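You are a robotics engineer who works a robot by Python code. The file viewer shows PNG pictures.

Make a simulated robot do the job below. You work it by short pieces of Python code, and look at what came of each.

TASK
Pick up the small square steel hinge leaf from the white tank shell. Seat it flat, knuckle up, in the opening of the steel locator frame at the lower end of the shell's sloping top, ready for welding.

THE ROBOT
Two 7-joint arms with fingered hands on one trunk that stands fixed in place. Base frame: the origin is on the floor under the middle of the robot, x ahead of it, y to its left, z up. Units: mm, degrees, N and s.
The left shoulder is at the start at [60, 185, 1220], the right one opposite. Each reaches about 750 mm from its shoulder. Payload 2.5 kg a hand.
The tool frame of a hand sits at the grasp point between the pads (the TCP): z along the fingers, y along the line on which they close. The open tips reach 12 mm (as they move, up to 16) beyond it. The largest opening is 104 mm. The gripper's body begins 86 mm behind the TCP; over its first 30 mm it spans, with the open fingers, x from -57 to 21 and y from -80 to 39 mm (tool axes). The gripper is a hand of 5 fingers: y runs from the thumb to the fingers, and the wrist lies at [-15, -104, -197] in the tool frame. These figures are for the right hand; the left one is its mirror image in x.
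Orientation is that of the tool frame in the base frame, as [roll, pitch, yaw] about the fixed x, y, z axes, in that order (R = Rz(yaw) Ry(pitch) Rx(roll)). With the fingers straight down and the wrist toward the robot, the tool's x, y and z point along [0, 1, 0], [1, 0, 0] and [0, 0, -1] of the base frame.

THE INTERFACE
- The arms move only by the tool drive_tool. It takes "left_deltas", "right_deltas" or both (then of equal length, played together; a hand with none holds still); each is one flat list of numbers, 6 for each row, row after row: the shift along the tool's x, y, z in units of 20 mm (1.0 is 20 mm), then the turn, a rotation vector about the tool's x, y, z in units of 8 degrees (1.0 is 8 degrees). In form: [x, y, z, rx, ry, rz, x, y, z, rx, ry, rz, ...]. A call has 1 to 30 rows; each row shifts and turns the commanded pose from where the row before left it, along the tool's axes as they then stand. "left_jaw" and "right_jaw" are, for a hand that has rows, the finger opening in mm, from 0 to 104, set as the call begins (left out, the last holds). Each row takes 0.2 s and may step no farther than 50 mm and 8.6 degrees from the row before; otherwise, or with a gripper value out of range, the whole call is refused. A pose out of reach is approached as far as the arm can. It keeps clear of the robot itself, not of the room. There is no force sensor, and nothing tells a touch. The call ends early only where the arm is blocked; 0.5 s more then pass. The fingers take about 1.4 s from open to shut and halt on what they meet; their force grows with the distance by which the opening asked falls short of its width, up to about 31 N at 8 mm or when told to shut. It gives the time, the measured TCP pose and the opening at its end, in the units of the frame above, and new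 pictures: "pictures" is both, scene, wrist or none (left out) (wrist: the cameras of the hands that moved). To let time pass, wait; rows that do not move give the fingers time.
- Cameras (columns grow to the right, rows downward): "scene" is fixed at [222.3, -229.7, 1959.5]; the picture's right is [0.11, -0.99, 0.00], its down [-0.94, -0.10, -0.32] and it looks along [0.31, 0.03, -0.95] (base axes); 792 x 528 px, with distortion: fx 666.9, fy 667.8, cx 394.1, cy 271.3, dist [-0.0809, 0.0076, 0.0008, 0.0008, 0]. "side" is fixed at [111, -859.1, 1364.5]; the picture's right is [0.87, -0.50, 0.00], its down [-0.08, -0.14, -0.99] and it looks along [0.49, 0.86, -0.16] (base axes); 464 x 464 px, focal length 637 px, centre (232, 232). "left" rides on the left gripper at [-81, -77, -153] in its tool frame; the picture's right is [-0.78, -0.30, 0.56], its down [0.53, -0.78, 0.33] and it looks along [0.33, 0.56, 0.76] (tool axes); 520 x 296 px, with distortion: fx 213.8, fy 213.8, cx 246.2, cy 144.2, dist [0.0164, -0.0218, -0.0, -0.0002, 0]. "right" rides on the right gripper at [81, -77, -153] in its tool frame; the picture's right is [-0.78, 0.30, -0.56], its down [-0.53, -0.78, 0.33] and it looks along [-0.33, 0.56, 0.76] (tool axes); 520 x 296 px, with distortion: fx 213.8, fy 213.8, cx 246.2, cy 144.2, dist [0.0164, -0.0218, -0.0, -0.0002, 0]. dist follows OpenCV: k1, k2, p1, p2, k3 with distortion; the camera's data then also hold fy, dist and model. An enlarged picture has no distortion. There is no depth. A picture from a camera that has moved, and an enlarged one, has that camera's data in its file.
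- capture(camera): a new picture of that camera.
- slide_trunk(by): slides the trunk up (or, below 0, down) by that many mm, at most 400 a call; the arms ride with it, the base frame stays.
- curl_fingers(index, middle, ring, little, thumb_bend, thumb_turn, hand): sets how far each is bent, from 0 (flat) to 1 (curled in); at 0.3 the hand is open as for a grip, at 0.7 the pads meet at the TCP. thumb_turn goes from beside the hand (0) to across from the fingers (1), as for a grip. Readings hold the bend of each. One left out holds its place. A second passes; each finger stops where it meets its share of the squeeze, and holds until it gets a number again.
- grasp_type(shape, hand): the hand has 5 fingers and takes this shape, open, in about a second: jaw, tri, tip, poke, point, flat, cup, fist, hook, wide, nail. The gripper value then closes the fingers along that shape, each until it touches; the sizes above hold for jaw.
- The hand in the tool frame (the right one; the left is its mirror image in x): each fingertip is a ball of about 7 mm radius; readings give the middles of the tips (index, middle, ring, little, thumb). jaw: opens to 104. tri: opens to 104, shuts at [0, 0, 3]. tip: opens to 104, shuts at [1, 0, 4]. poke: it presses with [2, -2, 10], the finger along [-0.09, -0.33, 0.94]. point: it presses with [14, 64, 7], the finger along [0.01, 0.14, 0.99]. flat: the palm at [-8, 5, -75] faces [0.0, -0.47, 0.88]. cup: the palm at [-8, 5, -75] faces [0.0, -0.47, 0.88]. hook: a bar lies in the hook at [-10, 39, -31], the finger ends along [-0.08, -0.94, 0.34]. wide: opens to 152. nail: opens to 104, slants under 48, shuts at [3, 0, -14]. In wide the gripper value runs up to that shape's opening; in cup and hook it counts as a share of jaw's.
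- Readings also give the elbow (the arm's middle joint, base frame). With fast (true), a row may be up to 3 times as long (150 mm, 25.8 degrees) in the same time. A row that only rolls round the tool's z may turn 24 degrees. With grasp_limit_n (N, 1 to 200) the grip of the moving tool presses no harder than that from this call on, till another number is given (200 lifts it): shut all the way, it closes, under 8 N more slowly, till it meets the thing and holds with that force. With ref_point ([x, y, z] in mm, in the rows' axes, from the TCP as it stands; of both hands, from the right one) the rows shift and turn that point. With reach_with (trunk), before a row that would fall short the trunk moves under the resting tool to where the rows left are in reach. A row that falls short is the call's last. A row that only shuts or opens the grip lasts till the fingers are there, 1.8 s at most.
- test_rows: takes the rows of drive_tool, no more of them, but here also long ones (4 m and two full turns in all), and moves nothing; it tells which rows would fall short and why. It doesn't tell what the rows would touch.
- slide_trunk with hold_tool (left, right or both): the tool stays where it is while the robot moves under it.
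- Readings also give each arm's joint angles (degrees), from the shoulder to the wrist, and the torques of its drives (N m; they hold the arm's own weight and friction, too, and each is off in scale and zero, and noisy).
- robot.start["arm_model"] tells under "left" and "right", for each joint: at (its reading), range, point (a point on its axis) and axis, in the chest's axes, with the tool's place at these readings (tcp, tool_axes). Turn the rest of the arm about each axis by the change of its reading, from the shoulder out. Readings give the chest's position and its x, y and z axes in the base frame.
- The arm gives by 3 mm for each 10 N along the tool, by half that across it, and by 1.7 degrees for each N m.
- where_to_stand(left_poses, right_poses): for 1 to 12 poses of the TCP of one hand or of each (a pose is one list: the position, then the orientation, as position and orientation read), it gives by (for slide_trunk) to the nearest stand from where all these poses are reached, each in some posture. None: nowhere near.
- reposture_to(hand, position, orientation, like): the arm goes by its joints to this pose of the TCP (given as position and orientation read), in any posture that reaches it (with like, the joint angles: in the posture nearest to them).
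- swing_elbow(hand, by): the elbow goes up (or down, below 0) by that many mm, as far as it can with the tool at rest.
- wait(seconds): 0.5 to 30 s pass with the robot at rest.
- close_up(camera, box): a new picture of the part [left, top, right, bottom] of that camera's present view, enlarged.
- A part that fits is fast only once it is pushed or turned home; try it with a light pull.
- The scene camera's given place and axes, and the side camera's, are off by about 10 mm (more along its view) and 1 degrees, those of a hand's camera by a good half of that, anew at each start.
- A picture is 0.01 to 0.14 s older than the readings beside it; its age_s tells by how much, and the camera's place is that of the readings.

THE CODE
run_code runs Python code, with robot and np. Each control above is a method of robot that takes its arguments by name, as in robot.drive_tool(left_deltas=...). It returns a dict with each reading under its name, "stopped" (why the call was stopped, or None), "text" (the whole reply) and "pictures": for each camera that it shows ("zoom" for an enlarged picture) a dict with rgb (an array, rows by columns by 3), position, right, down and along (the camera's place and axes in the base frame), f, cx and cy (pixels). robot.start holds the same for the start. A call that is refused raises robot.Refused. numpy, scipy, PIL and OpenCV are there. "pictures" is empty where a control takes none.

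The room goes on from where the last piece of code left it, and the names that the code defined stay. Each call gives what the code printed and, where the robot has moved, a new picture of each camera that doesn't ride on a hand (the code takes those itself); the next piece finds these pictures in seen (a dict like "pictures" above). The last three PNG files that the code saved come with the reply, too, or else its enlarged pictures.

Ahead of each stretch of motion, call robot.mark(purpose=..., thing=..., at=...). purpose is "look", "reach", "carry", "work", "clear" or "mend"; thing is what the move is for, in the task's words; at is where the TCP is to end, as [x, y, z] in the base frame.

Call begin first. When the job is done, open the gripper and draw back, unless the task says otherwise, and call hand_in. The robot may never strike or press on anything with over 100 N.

Request:
begin()

```text
The code runs in /workdir/runs/start0.
clock: 0.0
left_position: [408.4, -8.7, 1331.0]
left_orientation: [-179.9, -0.1, 89.9]
left_opening: 103.4
left_shape: jaw
left_bend: [0.3, 0.3, 0.3, 0.3, 0.3, 0.97]
left_fingertips: [[-6.6, 58.4, 2.9], [10.8, 58.9, 3.8], [28.1, 60.2, -0.5], [42.8, 56.4, -19.2], [-0.3, -59.0, 1.2]]
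left_joint angles: [132.4, 13.0, -75.8, 79.3, 92.4, -106.1, 67.3]
left_joint torques: [7.93, 1.13, 3.81, -1.99, -0.73, 0.35, 0.16]
left_elbow: [255.4, 230.7, 1405.6]
right_position: [309.6, -351.4, 1399.1]
right_orientation: [180.0, -0.1, 89.8]
right_opening: 103.5
right_shape: jaw
right_bend: [0.3, 0.3, 0.3, 0.3, 0.3, 0.97]
right_fingertips: [[4.8, 57.7, 3.3], [-11.4, 58.8, 4.1], [-27.3, 59.4, -0.1], [-43.4, 56.6, -18.9], [0.3, -59.0, 2.4]]
right_joint angles: [15.1, 133.5, 26.0, 75.0, 129.2, -97.2, 6.1]
right_joint torques: [2.39, 5.65, 3.33, -2.11, -0.14, 0.73, 0.03]
right_elbow: [26.2, -374.8, 1412.2]
trunk travel left (down, up): [-775.0, 75.0]
chest position: [2.6, -1.7, 1219.3]
chest axes: [[1.0, -0.0002, -0.0025], [0.0002, 1.0, 0.0017], [0.0025, -0.0017, 1.0]]
at 0 s; pictures: scene, side
```

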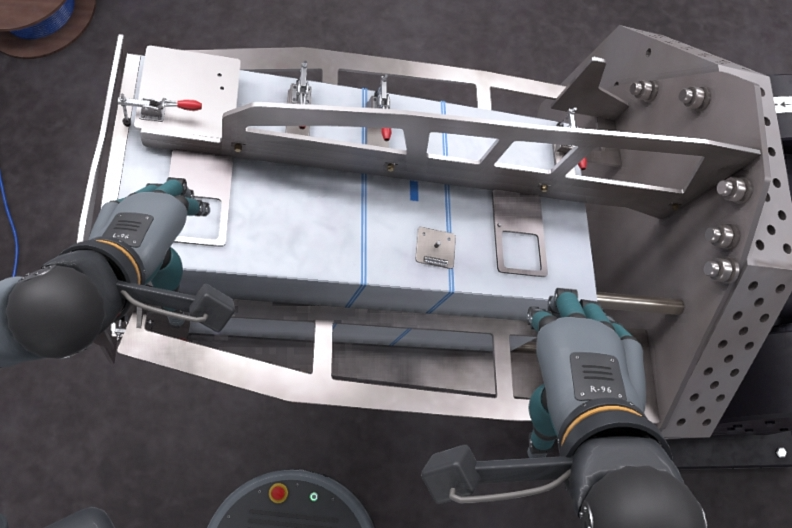

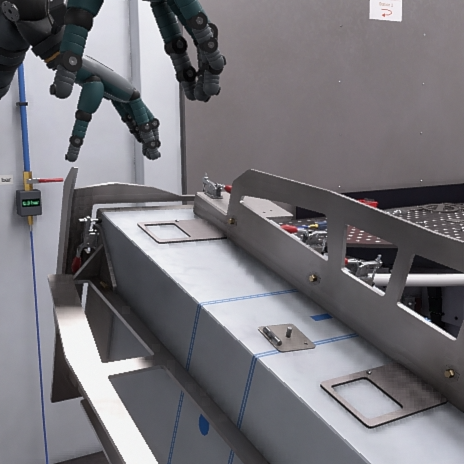

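```python
from PIL import Image
import numpy as np, cv2
print(robot.start.keys())
for k,v in robot.start['pictures'].items():
    print(k,{a:(b if a!='rgb' else b.shape) for a,b in v.items()})
print(robot.start['arm_model'])
Z={}
def zoom(cam,box,name):
    r=robot.close_up(camera=cam,box=box)
    p=r['pictures']['zoom']; Z[name]=p
    Image.fromarray(p['rgb']).save(name+'.png')
    print(name,{a:(b if a!='rgb' else b.shape) for a,b in p.items()})
    return p
zoom('scene',[400,180,560,290],'s1')
zoom('side',[240,300,460,440],'d1')
zoom('side',[245,305,325,365],'d2')
```

```text
dict_keys(['stopped', 'text', 'clock', 'left_position', 'left_orientation', 'left_opening', 'left_shape', 'left_bend', 'left_fingertips', 'left_joint angles', 'left_joint torques', 'left_elbow', 'right_position', 'right_orientation', 'right_opening', 'right_shape', 'right_bend', 'right_fingertips', 'right_joint angles', 'right_joint torques', 'right_elbow', 'trunk travel left (down, up)', 'chest position', 'chest axes', 'pictures', 'arm_model'])
scene {'position': array([ 222.3, -229.7, 1959.5]), 'right': array([ 0.109, -0.994,  0.   ]), 'down': array([-0.9434, -0.1035, -0.3152]), 'along': array([ 0.3133,  0.0344, -0.949 ]), 'f': 666.9, 'cx': 394.1, 'cy': 271.3, 'fy': 667.8, 'dist': array([-0.0809,  0.0076,  0.0008,  0.0008,  0.    ]), 'model': 'radial', 'age_s': 0.027, 'rgb': (528, 792, 3)}
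right {'position': array([ 232.9, -272.2, 1552.7]), 'right': array([ 0.2942, -0.7778,  0.5553]), 'down': array([-0.7782, -0.5322, -0.3333]), 'along': array([ 0.5548, -0.3341, -0.7619]), 'f': 213.8, 'cx': 246.2, 'cy': 144.2, 'fy': 213.8, 'dist': array([ 0.0164, -0.0218, -0.    , -0.0002,  0.    ]), 'model': 'radial', 'age_s': 0.028, 'rgb': (296, 520, 3)}
left {'position': array([ 331.8,  -90.2, 1483.3]), 'right': array([-0.2952, -0.7751, -0.5586]), 'down': array([-0.7783,  0.5342, -0.3299]), 'along': array([ 0.5542,  0.3374, -0.761 ]), 'f': 213.8, 'cx': 246.2, 'cy': 144.2, 'fy': 213.8, 'dist': array([ 0.0164, -0.0218, -0.    , -0.0002,  0.    ]), 'model': 'radial', 'age_s': 0.036, 'rgb': (296, 520, 3)}
side {'position': array([ 111. , -859.1, 1364.5]), 'right': array([ 0.8674, -0.4976,  0.    ]), 'down': array([-0.0795, -0.1385, -0.9872]), 'along': array([ 0.4913,  0.8563, -0.1597]), 'f': 637.4, 'cx': 232.0, 'cy': 232.0, 'age_s': 0.02, 'rgb': (464, 464, 3)}
{'left': {'at': [132.44, 12.97, -75.77, 79.29, 92.43, -106.08, 67.34], 'range': [[-66.0, 170.0], [-23.0, 147.0], [-147.0, 147.0], [2.0, 144.0], [-164.0, 164.0], [-115.0, 115.0], [-172.0, 172.0]], 'point': [[57.0, 126.8, -0.1], [57.0, 187.0, -0.2], [115.1, 205.3, 53.2], [250.6, 229.0, 184.3], [275.1, 164.7, 232.5], [297.2, 11.1, 309.9], [330.4, 11.0, 266.1]], 'axis': [[0.0, -1.0, 0.0017], [-0.6766, 0.0012, 0.7363], [-0.7175, -0.2255, -0.659], [0.6965, -0.2407, -0.676], [-0.1272, 0.8857, -0.4465], [-0.7351, -0.3865, -0.5571], [-0.6046, 0.0019, 0.7965]], 'slides': [False, False, False, False, False, False, False], 'tcp': [402.3, -4.4, 113.1], 'tool_axes': [[0.0001, 1.0, -0.0023], [1.0, -0.0001, 0.0035], [0.0035, -0.0023, -1.0]]}, 'right': {'at': [15.14, 133.51, 26.04, 74.99, 129.16, -97.21, 6.09], 'range': [[-66.0, 170.0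], [-23.0, 147.0], [-147.0, 147.0], [2.0, 144.0], [-164.0, 164.0], [-115.0, 115.0], [-172.0, 172.0]], 'point': [[57.0, -122.8, 0.3], [57.0, -183.0, 0.4], [42.3, -241.6, 54.3], [23.6, -372.5, 190.9], [73.9, -379.4, 257.8], [196.9, -361.2, 378.7], [230.2, -361.3, 335.0]], 'axis': [[0.0, -1.0, 0.0017], [-0.9646, -0.0004, -0.2637], [-0.1815, -0.7242, 0.6653], [-0.5952, 0.6194, 0.5119], [0.7091, 0.1052, 0.6973], [0.0827, -0.9944, 0.0659], [0.6057, -0.0023, -0.7957]], 'slides': [False, False, False, False, False, False, False], 'tcp': [302.3, -346.7, 182.0], 'tool_axes': [[0.0017, 1.0, -0.0016], [1.0, -0.0017, 0.0049], [0.0049, -0.0016, -1.0]]}}
s1 {'position': array([ 222.3, -229.7, 1959.5]), 'right': array([ 0.109, -0.994,  0.   ]), 'down': array([-0.9434, -0.1035, -0.3152]), 'along': array([ 0.3133,  0.0344, -0.949 ]), 'f': 3161.5, 'cx': -13.8, 'cy': 435.0, 'age_s': 0.027, 'rgb': (524, 792, 3)}
d1 {'position': array([ 111. , -859.1, 1364.5]), 'right': array([ 0.8674, -0.4976,  0.    ]), 'down': array([-0.0795, -0.1385, -0.9872]), 'along': array([ 0.4913,  0.8563, -0.1597]), 'f': 1344.4, 'cx': -16.9, 'cy': -25.3, 'age_s': 0.02, 'rgb': (464, 464, 3)}
d2 {'position': array([ 111. , -859.1, 1364.5]), 'right': array([ 0.8674, -0.4976,  0.    ]), 'down': array([-0.0795, -0.1385, -0.9872]), 'along': array([ 0.4913,  0.8563, -0.1597]), 'f': 3697.0, 'cx': -75.4, 'cy': -365.4, 'age_s': 0.02, 'rgb': (464, 464, 3)}
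at 0 s; pictures: s1.png, d1.png, d2.png
```

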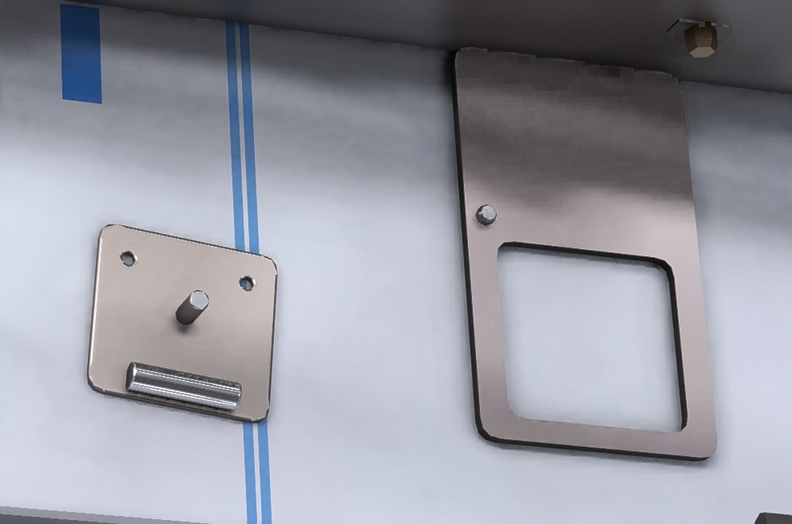

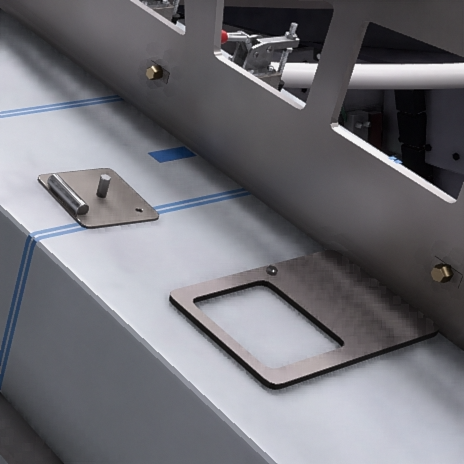

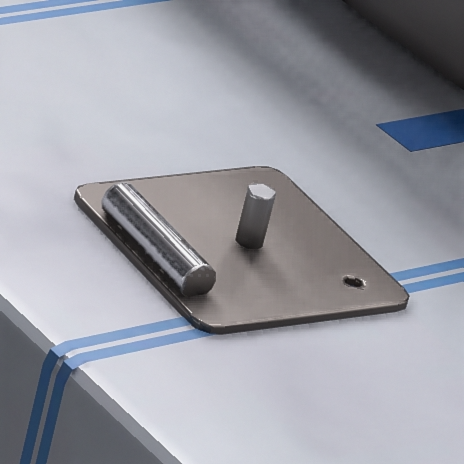

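```python
zoom('scene',[400,215,480,275],'s2')
zoom('scene',[470,210,570,285],'s3')
zoom('side',[315,355,435,440],'d3')
```

```text
s2 {'position': array([ 222.3, -229.7, 1959.5]), 'right': array([ 0.109, -0.994,  0.   ]), 'down': array([-0.9434, -0.1035, -0.3152]), 'along': array([ 0.3133,  0.0344, -0.949 ]), 'f': 5812.7, 'cx': -4.8, 'cy': 491.2, 'age_s': 0.027, 'rgb': (524, 792, 3)}
s3 {'position': array([ 222.3, -229.7, 1959.5]), 'right': array([ 0.109, -0.994,  0.   ]), 'down': array([-0.9434, -0.1035, -0.3152]), 'along': array([ 0.3133,  0.0344, -0.949 ]), 'f': 4636.8, 'cx': -483.0, 'cy': 428.6, 'age_s': 0.027, 'rgb': (524, 792, 3)}
d3 {'position': array([ 111. , -859.1, 1364.5]), 'right': array([ 0.8674, -0.4976,  0.    ]), 'down': array([-0.0795, -0.1385, -0.9872]), 'along': array([ 0.4913,  0.8563, -0.1597]), 'f': 2464.7, 'cx': -320.9, 'cy': -407.9, 'age_s': 0.02, 'rgb': (464, 464, 3)}
at 0 s; pictures: s2.png, s3.png, d3.png
```

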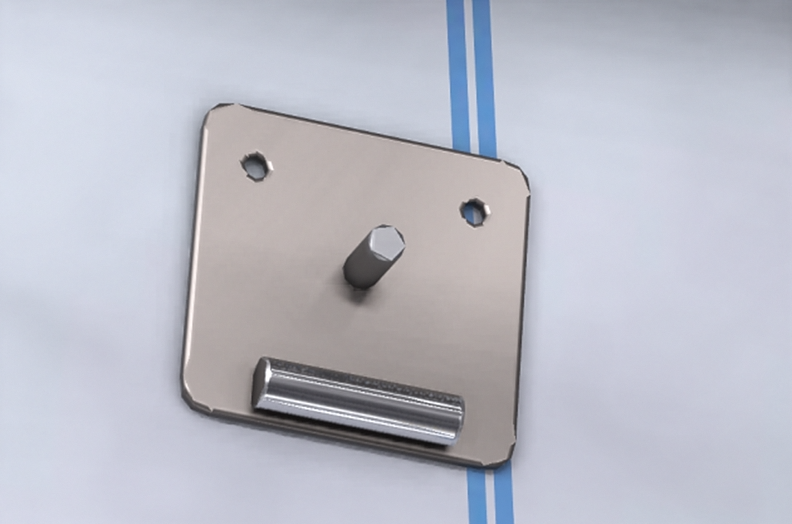

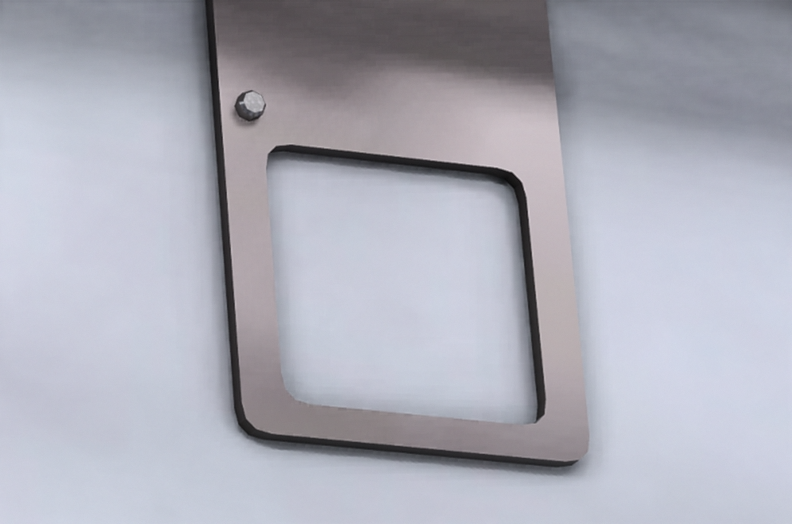

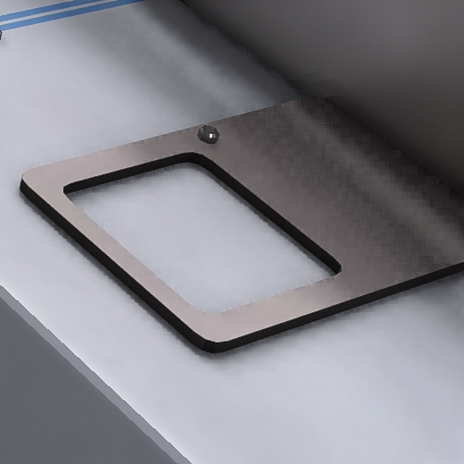

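```python
for c in ['right','left']:
    p=robot.capture(camera=c)['pictures'][c]
    Image.fromarray(p['rgb']).resize((1040,592),Image.LANCZOS).save(c+'0.png')
    Z[c+'0']=p
zoom('scene',[100,130,280,270],'s4')
```

```text
s4 {'position': array([ 222.3, -229.7, 1959.5]), 'right': array([ 0.109, -0.994,  0.   ]), 'down': array([-0.9434, -0.1035, -0.3152]), 'along': array([ 0.3133,  0.0344, -0.949 ]), 'f': 2443.4, 'cx': 1155.8, 'cy': 528.4, 'age_s': 0.027, 'rgb': (524, 792, 3)}
at 0 s; pictures: right0.png, left0.png, s4.png
```

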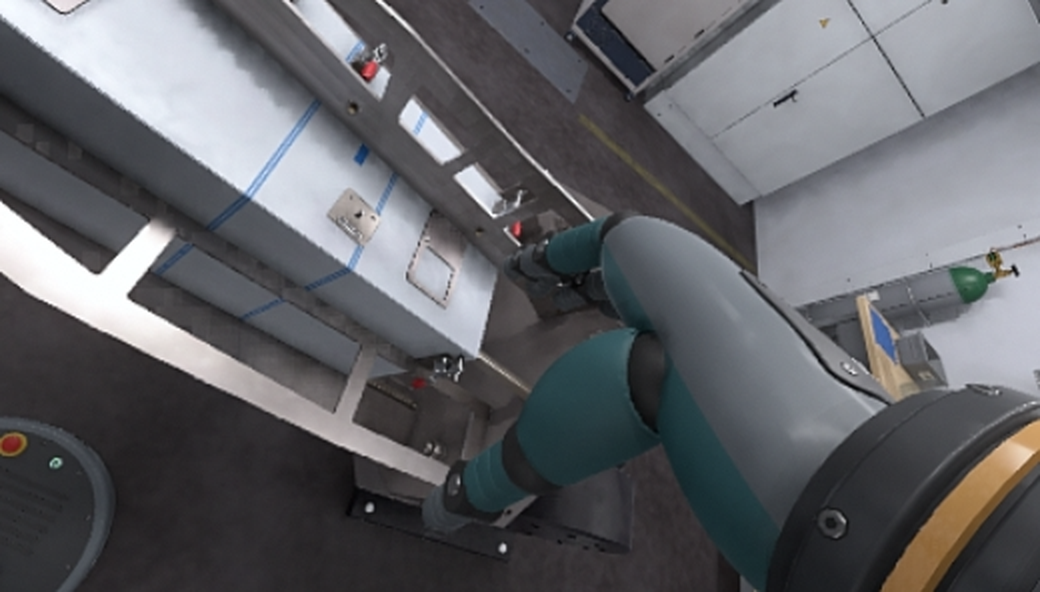

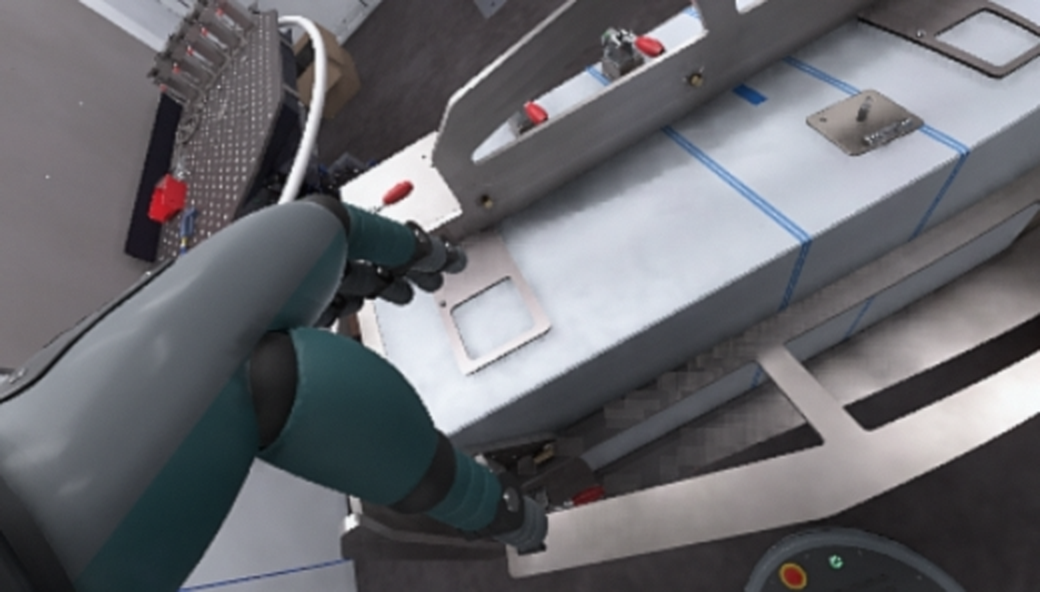

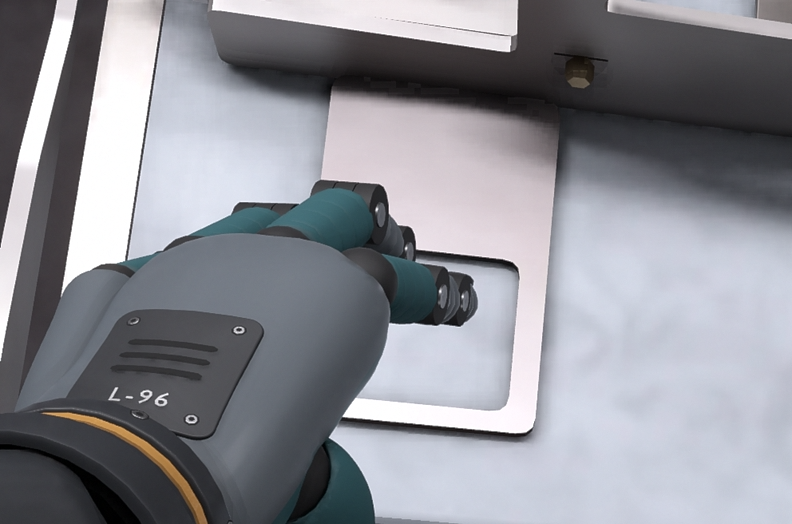

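```python
zoom('right',[150,85,250,160],'r1')
zoom('left',[395,0,520,85],'l1')
zoom('left',[200,100,300,195],'l2')
```

```text
r1 {'position': array([ 232.9, -272.2, 1552.7]), 'right': array([ 0.2942, -0.7778,  0.5553]), 'down': array([-0.7782, -0.5322, -0.3333]), 'along': array([ 0.5548, -0.3341, -0.7619]), 'f': 843.0, 'cx': 441.4, 'cy': 232.9, 'age_s': 0.028, 'rgb': (295, 520, 3)}
l1 {'position': array([ 331.8,  -90.2, 1483.3]), 'right': array([-0.2952, -0.7751, -0.5586]), 'down': array([-0.7783,  0.5342, -0.3299]), 'along': array([ 0.5542,  0.3374, -0.761 ]), 'f': 613.6, 'cx': -394.7, 'cy': 464.9, 'age_s': 0.036, 'rgb': (295, 520, 3)}
l2 {'position': array([ 331.8,  -90.2, 1483.3]), 'right': array([-0.2952, -0.7751, -0.5586]), 'down': array([-0.7783,  0.5342, -0.3299]), 'along': array([ 0.5542,  0.3374, -0.761 ]), 'f': 665.5, 'cx': 247.9, 'cy': 137.3, 'age_s': 0.036, 'rgb': (295, 520, 3)}
at 0 s; pictures: r1.png, l1.png, l2.png
```

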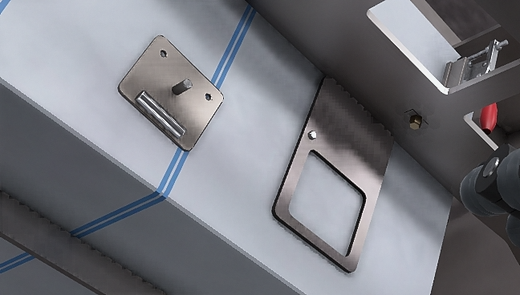

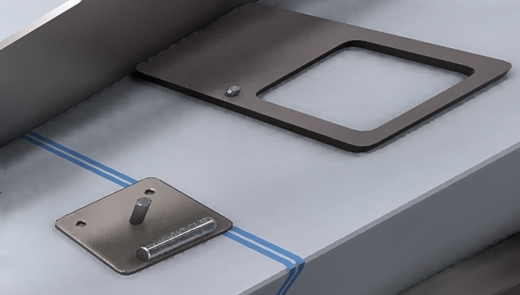

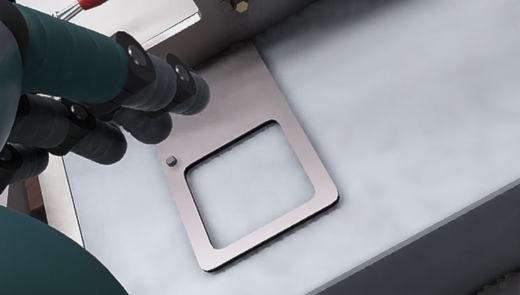

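```python
def ray(p,uv):
    u,v=uv
    x=(u-p['cx'])/p['f']; y=(v-p['cy'])/p.get('fy',p['f'])
    if 'dist' in p:
        K=np.array([[p['f'],0,p['cx']],[0,p.get('fy',p['f']),p['cy']],[0,0,1]])
        x,y=cv2.undistortPoints(np.array([[[u,v]]],float),K,np.array(p['dist']))[0,0]
    d=np.array(p['right'])*x+np.array(p['down'])*y+np.array(p['along'])
    return np.array(p['position']),d/np.linalg.norm(d)
def tri(obs):
    A=np.zeros((3,3));b=np.zeros(3);rs=[]
    for n,uv in obs:
        o,d=ray(Z[n],uv);M=np.eye(3)-np.outer(d,d);A+=M;b+=M@o;rs.append((o,M))
    X=np.linalg.solve(A,b)
    return X,[round(float(np.linalg.norm(M@(X-o))),1) for o,M in rs]
np.set_printoptions(precision=2,suppress=True)
P={'studtop':[('s2',(386,243)),('d2',(262,191)),('r1',(187,83)),('l1',(144,201))],
'holeR':[('s2',(474,212)),('d2',(353,282)),('r1',(208,97)),('l1',(149,192))],
'holeL':[('s2',(255,166)),('r1',(163,54)),('l1',(80,223))],
'bolt':[('s3',(252,103)),('d3',(208,131)),('r1',(313,134)),('l1',(234,89))],
}
for k,o in P.items(): print(k,*tri(o))
zoom('right',[155,88,197,128],'r2')
zoom('right',[195,105,245,158],'r3')
zoom('left',[400,40,465,82],'l3')
```

```text
studtop [ 531.78 -266.18 1133.25] [14.7, 1.4, 10.4, 4.7]
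holeR [ 544.65 -280.14 1115.82] [15.2, 1.3, 11.2, 4.5]
holeL [ 549.34 -246.47 1119.21] [14.8, 10.1, 5.5]
bolt [ 579.56 -350.02 1099.66] [16.6, 1.6, 11.6, 5.5]
r2 {'position': array([ 232.9, -272.2, 1552.7]), 'right': array([ 0.29, -0.78,  0.56]), 'down': array([-0.78, -0.53, -0.33]), 'along': array([ 0.55, -0.33, -0.76]), 'f': 1580.6, 'cx': 777.6, 'cy': 414.5, 'age_s': 0.028, 'rgb': (295, 520, 3)}
r3 {'position': array([ 232.9, -272.2, 1552.7]), 'right': array([ 0.29, -0.78,  0.56]), 'down': array([-0.78, -0.53, -0.33]), 'along': array([ 0.55, -0.33, -0.76]), 'f': 1192.4, 'cx': 405.6, 'cy': 218.2, 'age_s': 0.028, 'rgb': (295, 520, 3)}
l3 {'position': array([ 331.8,  -90.2, 1483.3]), 'right': array([-0.3 , -0.78, -0.56]), 'down': array([-0.78,  0.53, -0.33]), 'along': array([ 0.55,  0.34, -0.76]), 'f': 1438.4, 'cx': -1005.7, 'cy': 713.1, 'age_s': 0.036, 'rgb': (295, 520, 3)}
at 0 s; pictures: r2.png, r3.png, l3.png
```

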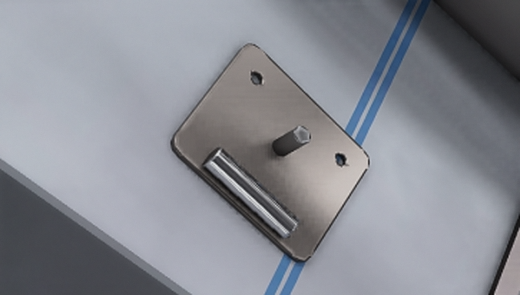

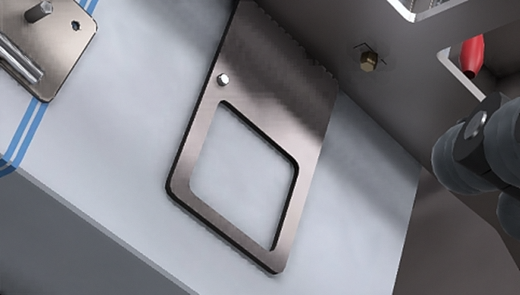

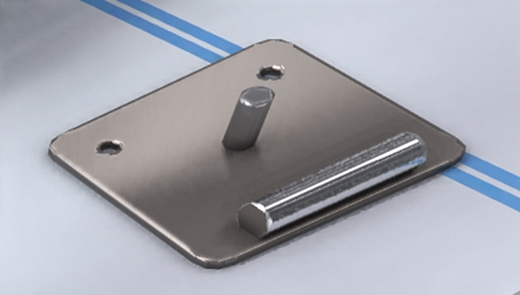

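```python
from scipy.spatial.transform import Rotation as Rot
def RR(o): return Rot.from_euler('xyz',o,degrees=True).as_matrix()
def proj(p,X):
    d=np.array(X,float)-np.array(p['position'])
    x=d@np.array(p['right']);y=d@np.array(p['down']);z=d@np.array(p['along'])
    x/=z;y/=z
    if 'dist' in p:
        k1,k2,p1,p2,k3=p['dist'];r2=x*x+y*y;s=1+k1*r2+k2*r2*r2+k3*r2**3
        x,y=x*s+2*p1*x*y+p2*(r2+2*x*x),y*s+p1*(r2+2*y*y)+2*p2*x*y
    return np.array([p['f']*x+p['cx'],p.get('fy',p['f'])*y+p['cy']])
S=robot.start
tips={}
for h in ['left','right']:
    R=RR(S[h+'_orientation']);t=np.array(S[h+'_position'])
    tips[h]=[t+R@np.array(q) for q in S[h+'_fingertips']]
    print(h,np.array(tips[h]))
def zoom_pts(cam,box,name,pts,scale=2,rad=7):
    r=robot.close_up(camera=cam,box=box)
    p=r['pictures']['zoom']; Z[name]=p
    im=cv2.resize(p['rgb'],None,fx=scale,fy=scale,interpolation=cv2.INTER_CUBIC)
    im=(255*(im/255.)**0.7).astype(np.uint8)
    for X in pts:
        u=proj(p,X);dz=(X-p['position'])@p['along']
        print(name,u)
        cv2.circle(im,tuple(np.round((u+.5)*scale-.5).astype(int)),int(rad*p['f']/dz*scale),(255,0,0),1)
    Image.fromarray(im).save(name+'.png')
zoom_pts('side',[30,20,240,180],'d4',tips['left']+tips['right'])
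zoom_pts('right',[190,95,330,275],'r4',tips['right'],3)
zoom_pts('left',[170,100,300,285],'l4',tips['left'],3)
```

```text
left [[ 466.78  -15.4  1327.99]
 [ 467.31    2.   1327.12]
 [ 468.65   19.29 1331.44]
 [ 464.91   33.97 1350.18]
 [ 349.4    -8.9  1329.9 ]]
right [[ 367.32 -346.8  1395.81]
 [ 368.36 -363.   1394.98]
 [ 368.9  -378.91 1399.15]
 [ 366.05 -395.03 1417.92]
 [ 250.6  -350.89 1396.7 ]]
d4 [272.85 342.47]
d4 [263.16 342.86]
d4 [254.83 335.32]
d4 [240.61 306.5 ]
d4 [ 88.23 342.81]
d4 [364.27 204.96]
d4 [385.4  205.19]
d4 [405.99 191.91]
d4 [419.75 136.53]
d4 [ 74.04 192.65]
r4 [254.06  60.36]
r4 [272.96  73.55]
r4 [295.47  83.88]
r4 [334.01  91.38]
r4 [191.45 262.28]
l4 [260.34  48.77]
l4 [240.87  63.37]
l4 [217.1   73.62]
l4 [181.22  80.99]
l4 [316.55 249.12]
at 0 s; pictures: d4.png, r4.png, l4.png
```

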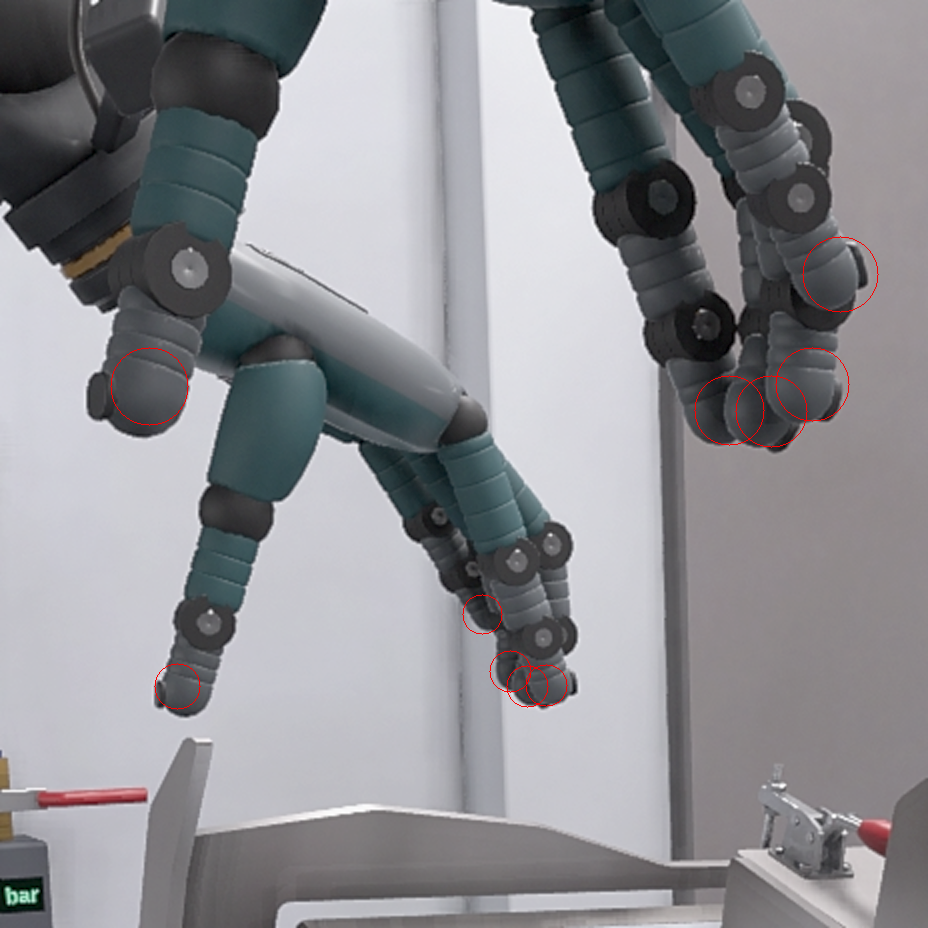

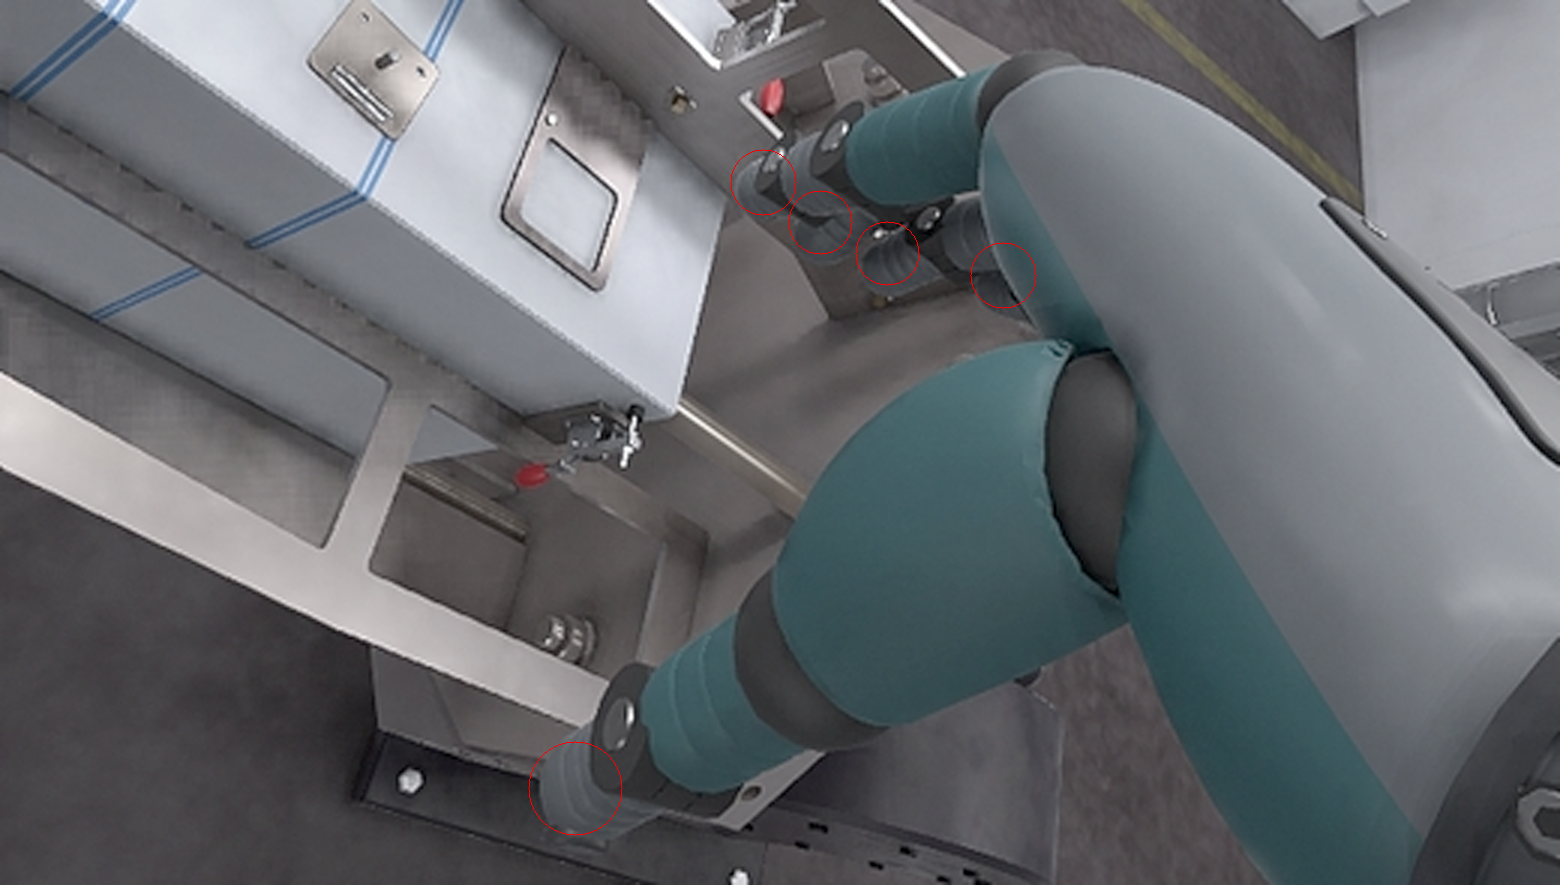

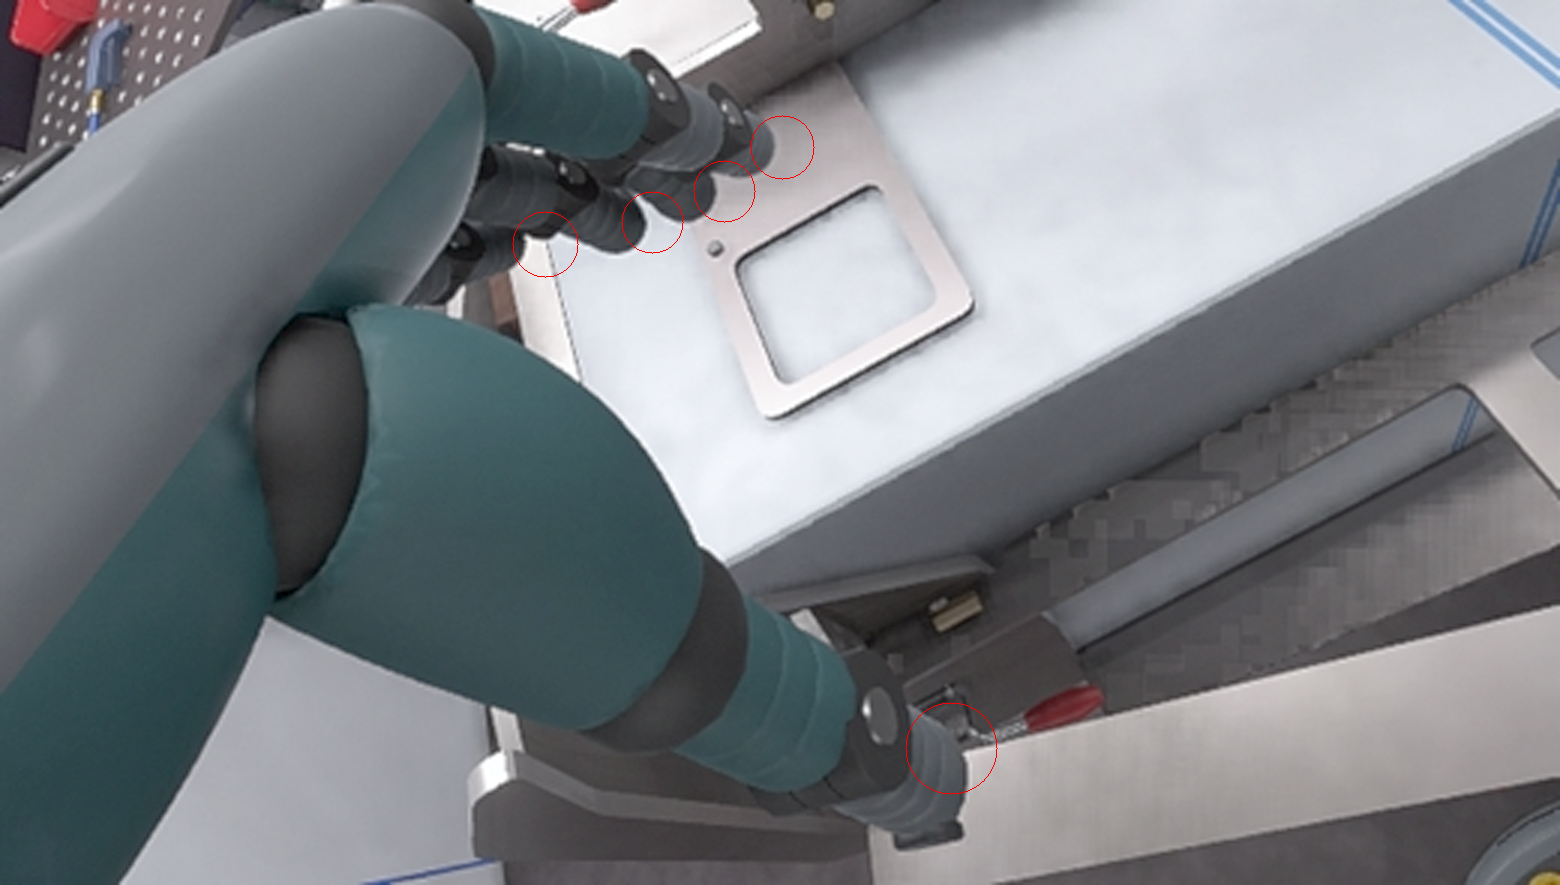

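```python
zoom('scene',[330,150,470,310],'s5')
zoom('side',[180,260,350,375],'d5')
zoom('right',[95,35,205,145],'r5')
for n in ['s5','d5','r5']:
    im=cv2.resize(Z[n]['rgb'],None,fx=2,fy=2,interpolation=cv2.INTER_CUBIC)
    Image.fromarray(im).save(n+'.png')
```

```text
s5 {'position': array([ 222.3, -229.7, 1959.5]), 'right': array([ 0.11, -0.99,  0.  ]), 'down': array([-0.94, -0.1 , -0.32]), 'along': array([ 0.31,  0.03, -0.95]), 'f': 2178.2, 'cx': 376.5, 'cy': 397.3, 'age_s': 0.027, 'rgb': (524, 792, 3)}
d5 {'position': array([ 111. , -859.1, 1364.5]), 'right': array([ 0.87, -0.5 ,  0.  ]), 'down': array([-0.08, -0.14, -0.99]), 'along': array([ 0.49,  0.86, -0.16]), 'f': 1739.8, 'cx': 141.9, 'cy': -1.4, 'age_s': 0.02, 'rgb': (464, 464, 3)}
r5 {'position': array([ 232.9, -272.2, 1552.7]), 'right': array([ 0.29, -0.78,  0.56]), 'down': array([-0.78, -0.53, -0.33]), 'along': array([ 0.55, -0.33, -0.76]), 'f': 574.2, 'cx': 518.0, 'cy': 293.0, 'age_s': 0.028, 'rgb': (295, 520, 3)}
at 0 s; pictures: s5.png, d5.png, r5.png
```

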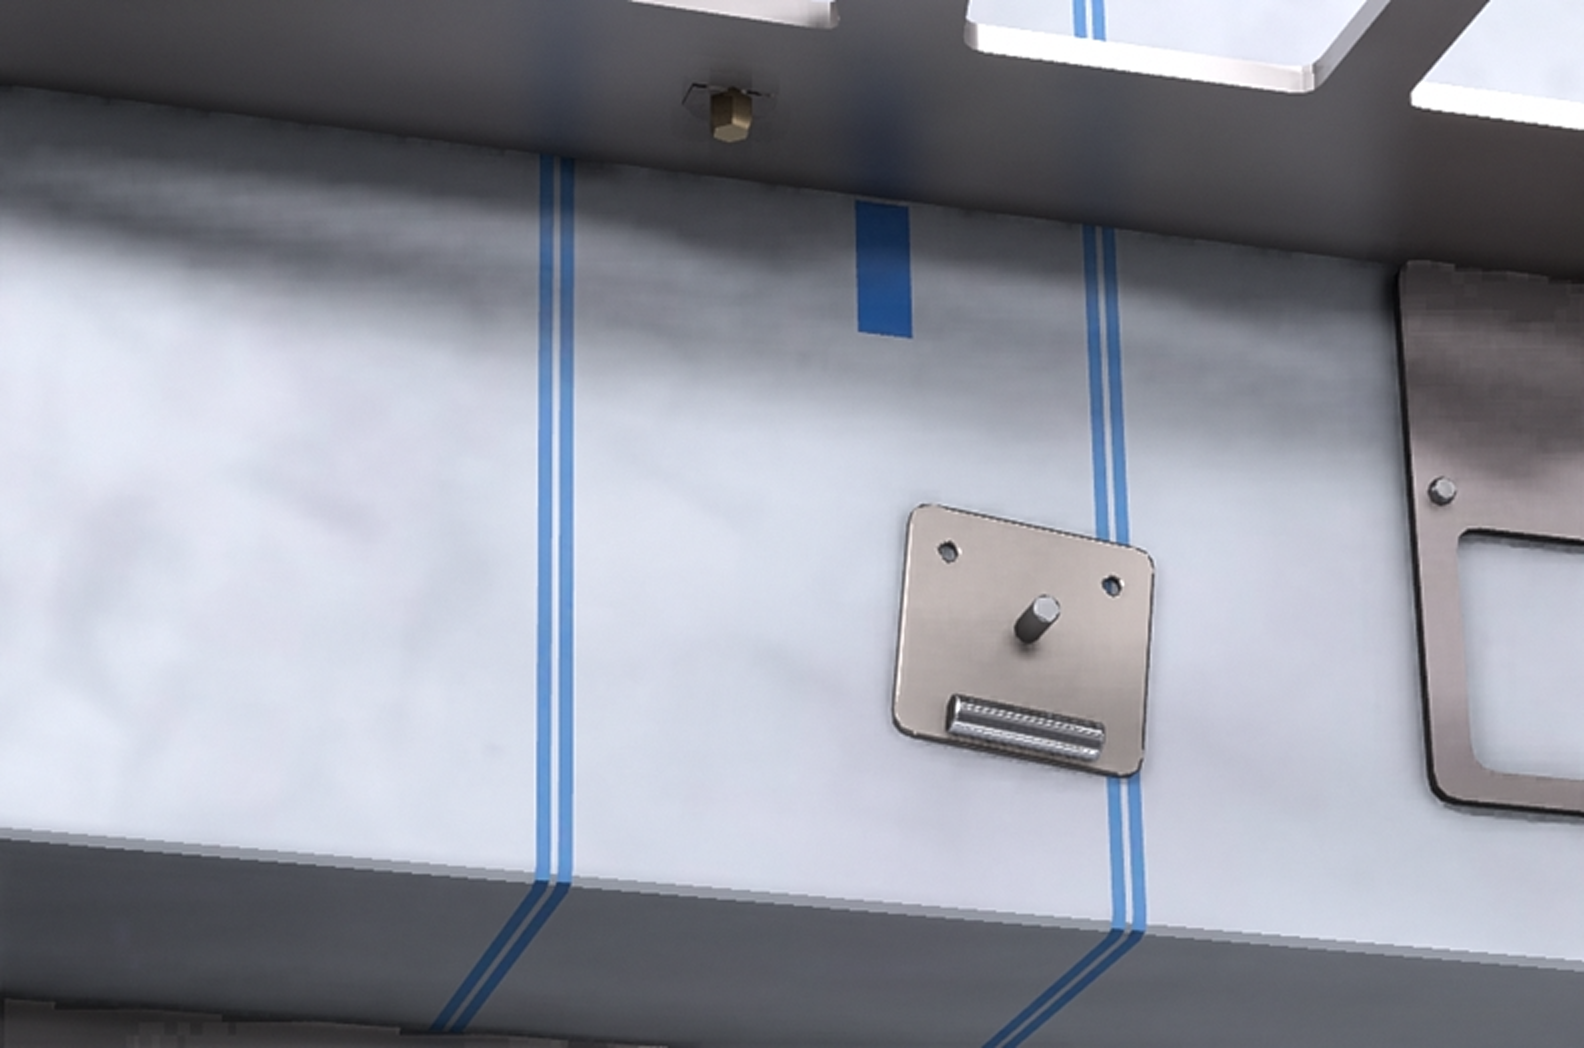

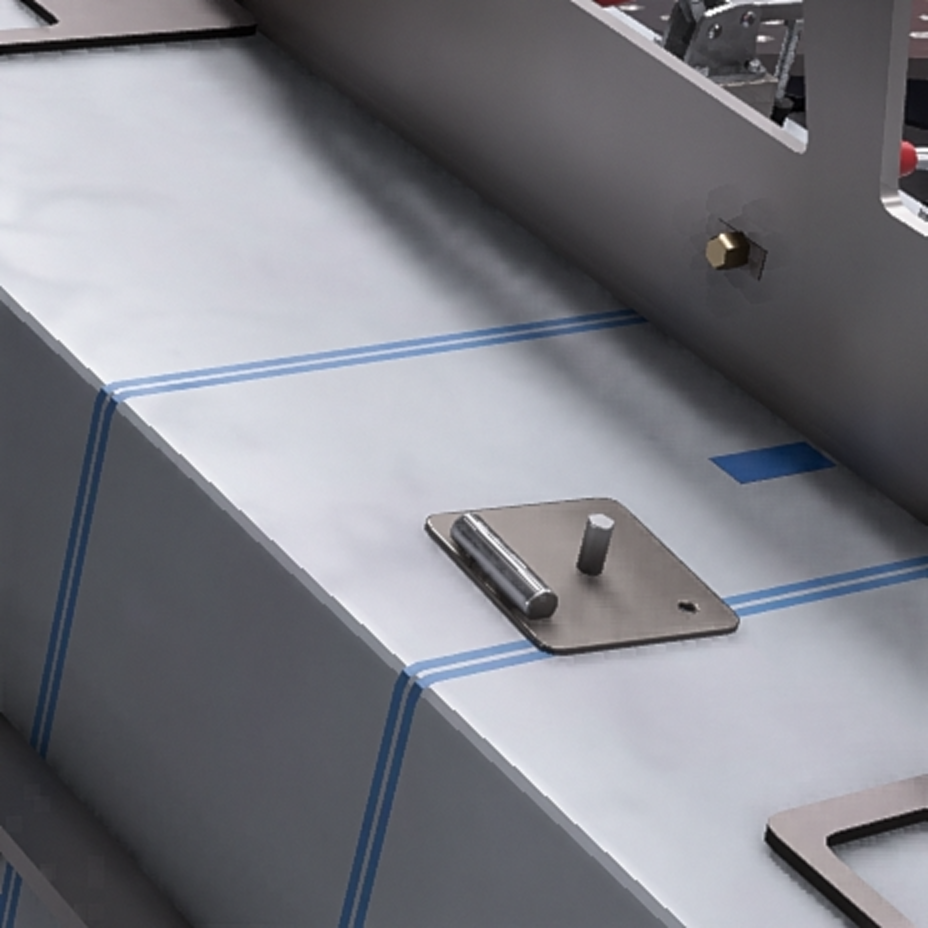

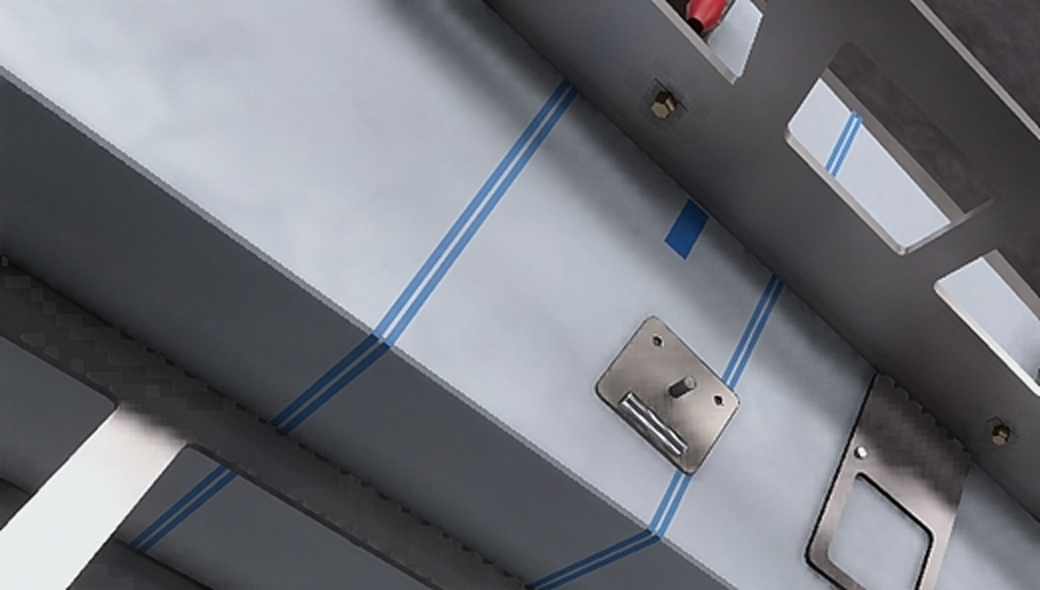

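```python
zoom('left',[320,15,495,135],'l5')
zoom('side',[125,185,245,265],'d6')
zoom_pts('scene',[490,270,660,470],'s6',tips['right'],2)
for n in ['l5','d6']:
    im=cv2.resize(Z[n]['rgb'],None,fx=2,fy=2,interpolation=cv2.INTER_CUBIC)
    Image.fromarray(im).save(n+'.png')
```

```text
l5 {'position': array([ 331.8,  -90.2, 1483.3]), 'right': array([-0.3 , -0.78, -0.56]), 'down': array([-0.78,  0.53, -0.33]), 'along': array([ 0.55,  0.34, -0.76]), 'f': 499.3, 'cx': -131.3, 'cy': 316.6, 'age_s': 0.036, 'rgb': (295, 520, 3)}
d6 {'position': array([ 111. , -859.1, 1364.5]), 'right': array([ 0.87, -0.5 ,  0.  ]), 'down': array([-0.08, -0.14, -0.99]), 'along': array([ 0.49,  0.86, -0.16]), 'f': 2464.7, 'cx': 413.7, 'cy': 259.1, 'age_s': 0.02, 'rgb': (464, 464, 3)}
s6 [317.38 161.25]
s6 [365.25 163.94]
s6 [416.16 164.6 ]
s6 [482.03 165.4 ]
s6 [317.26 523.36]
at 0 s; pictures: s6.png, l5.png, d6.png
```

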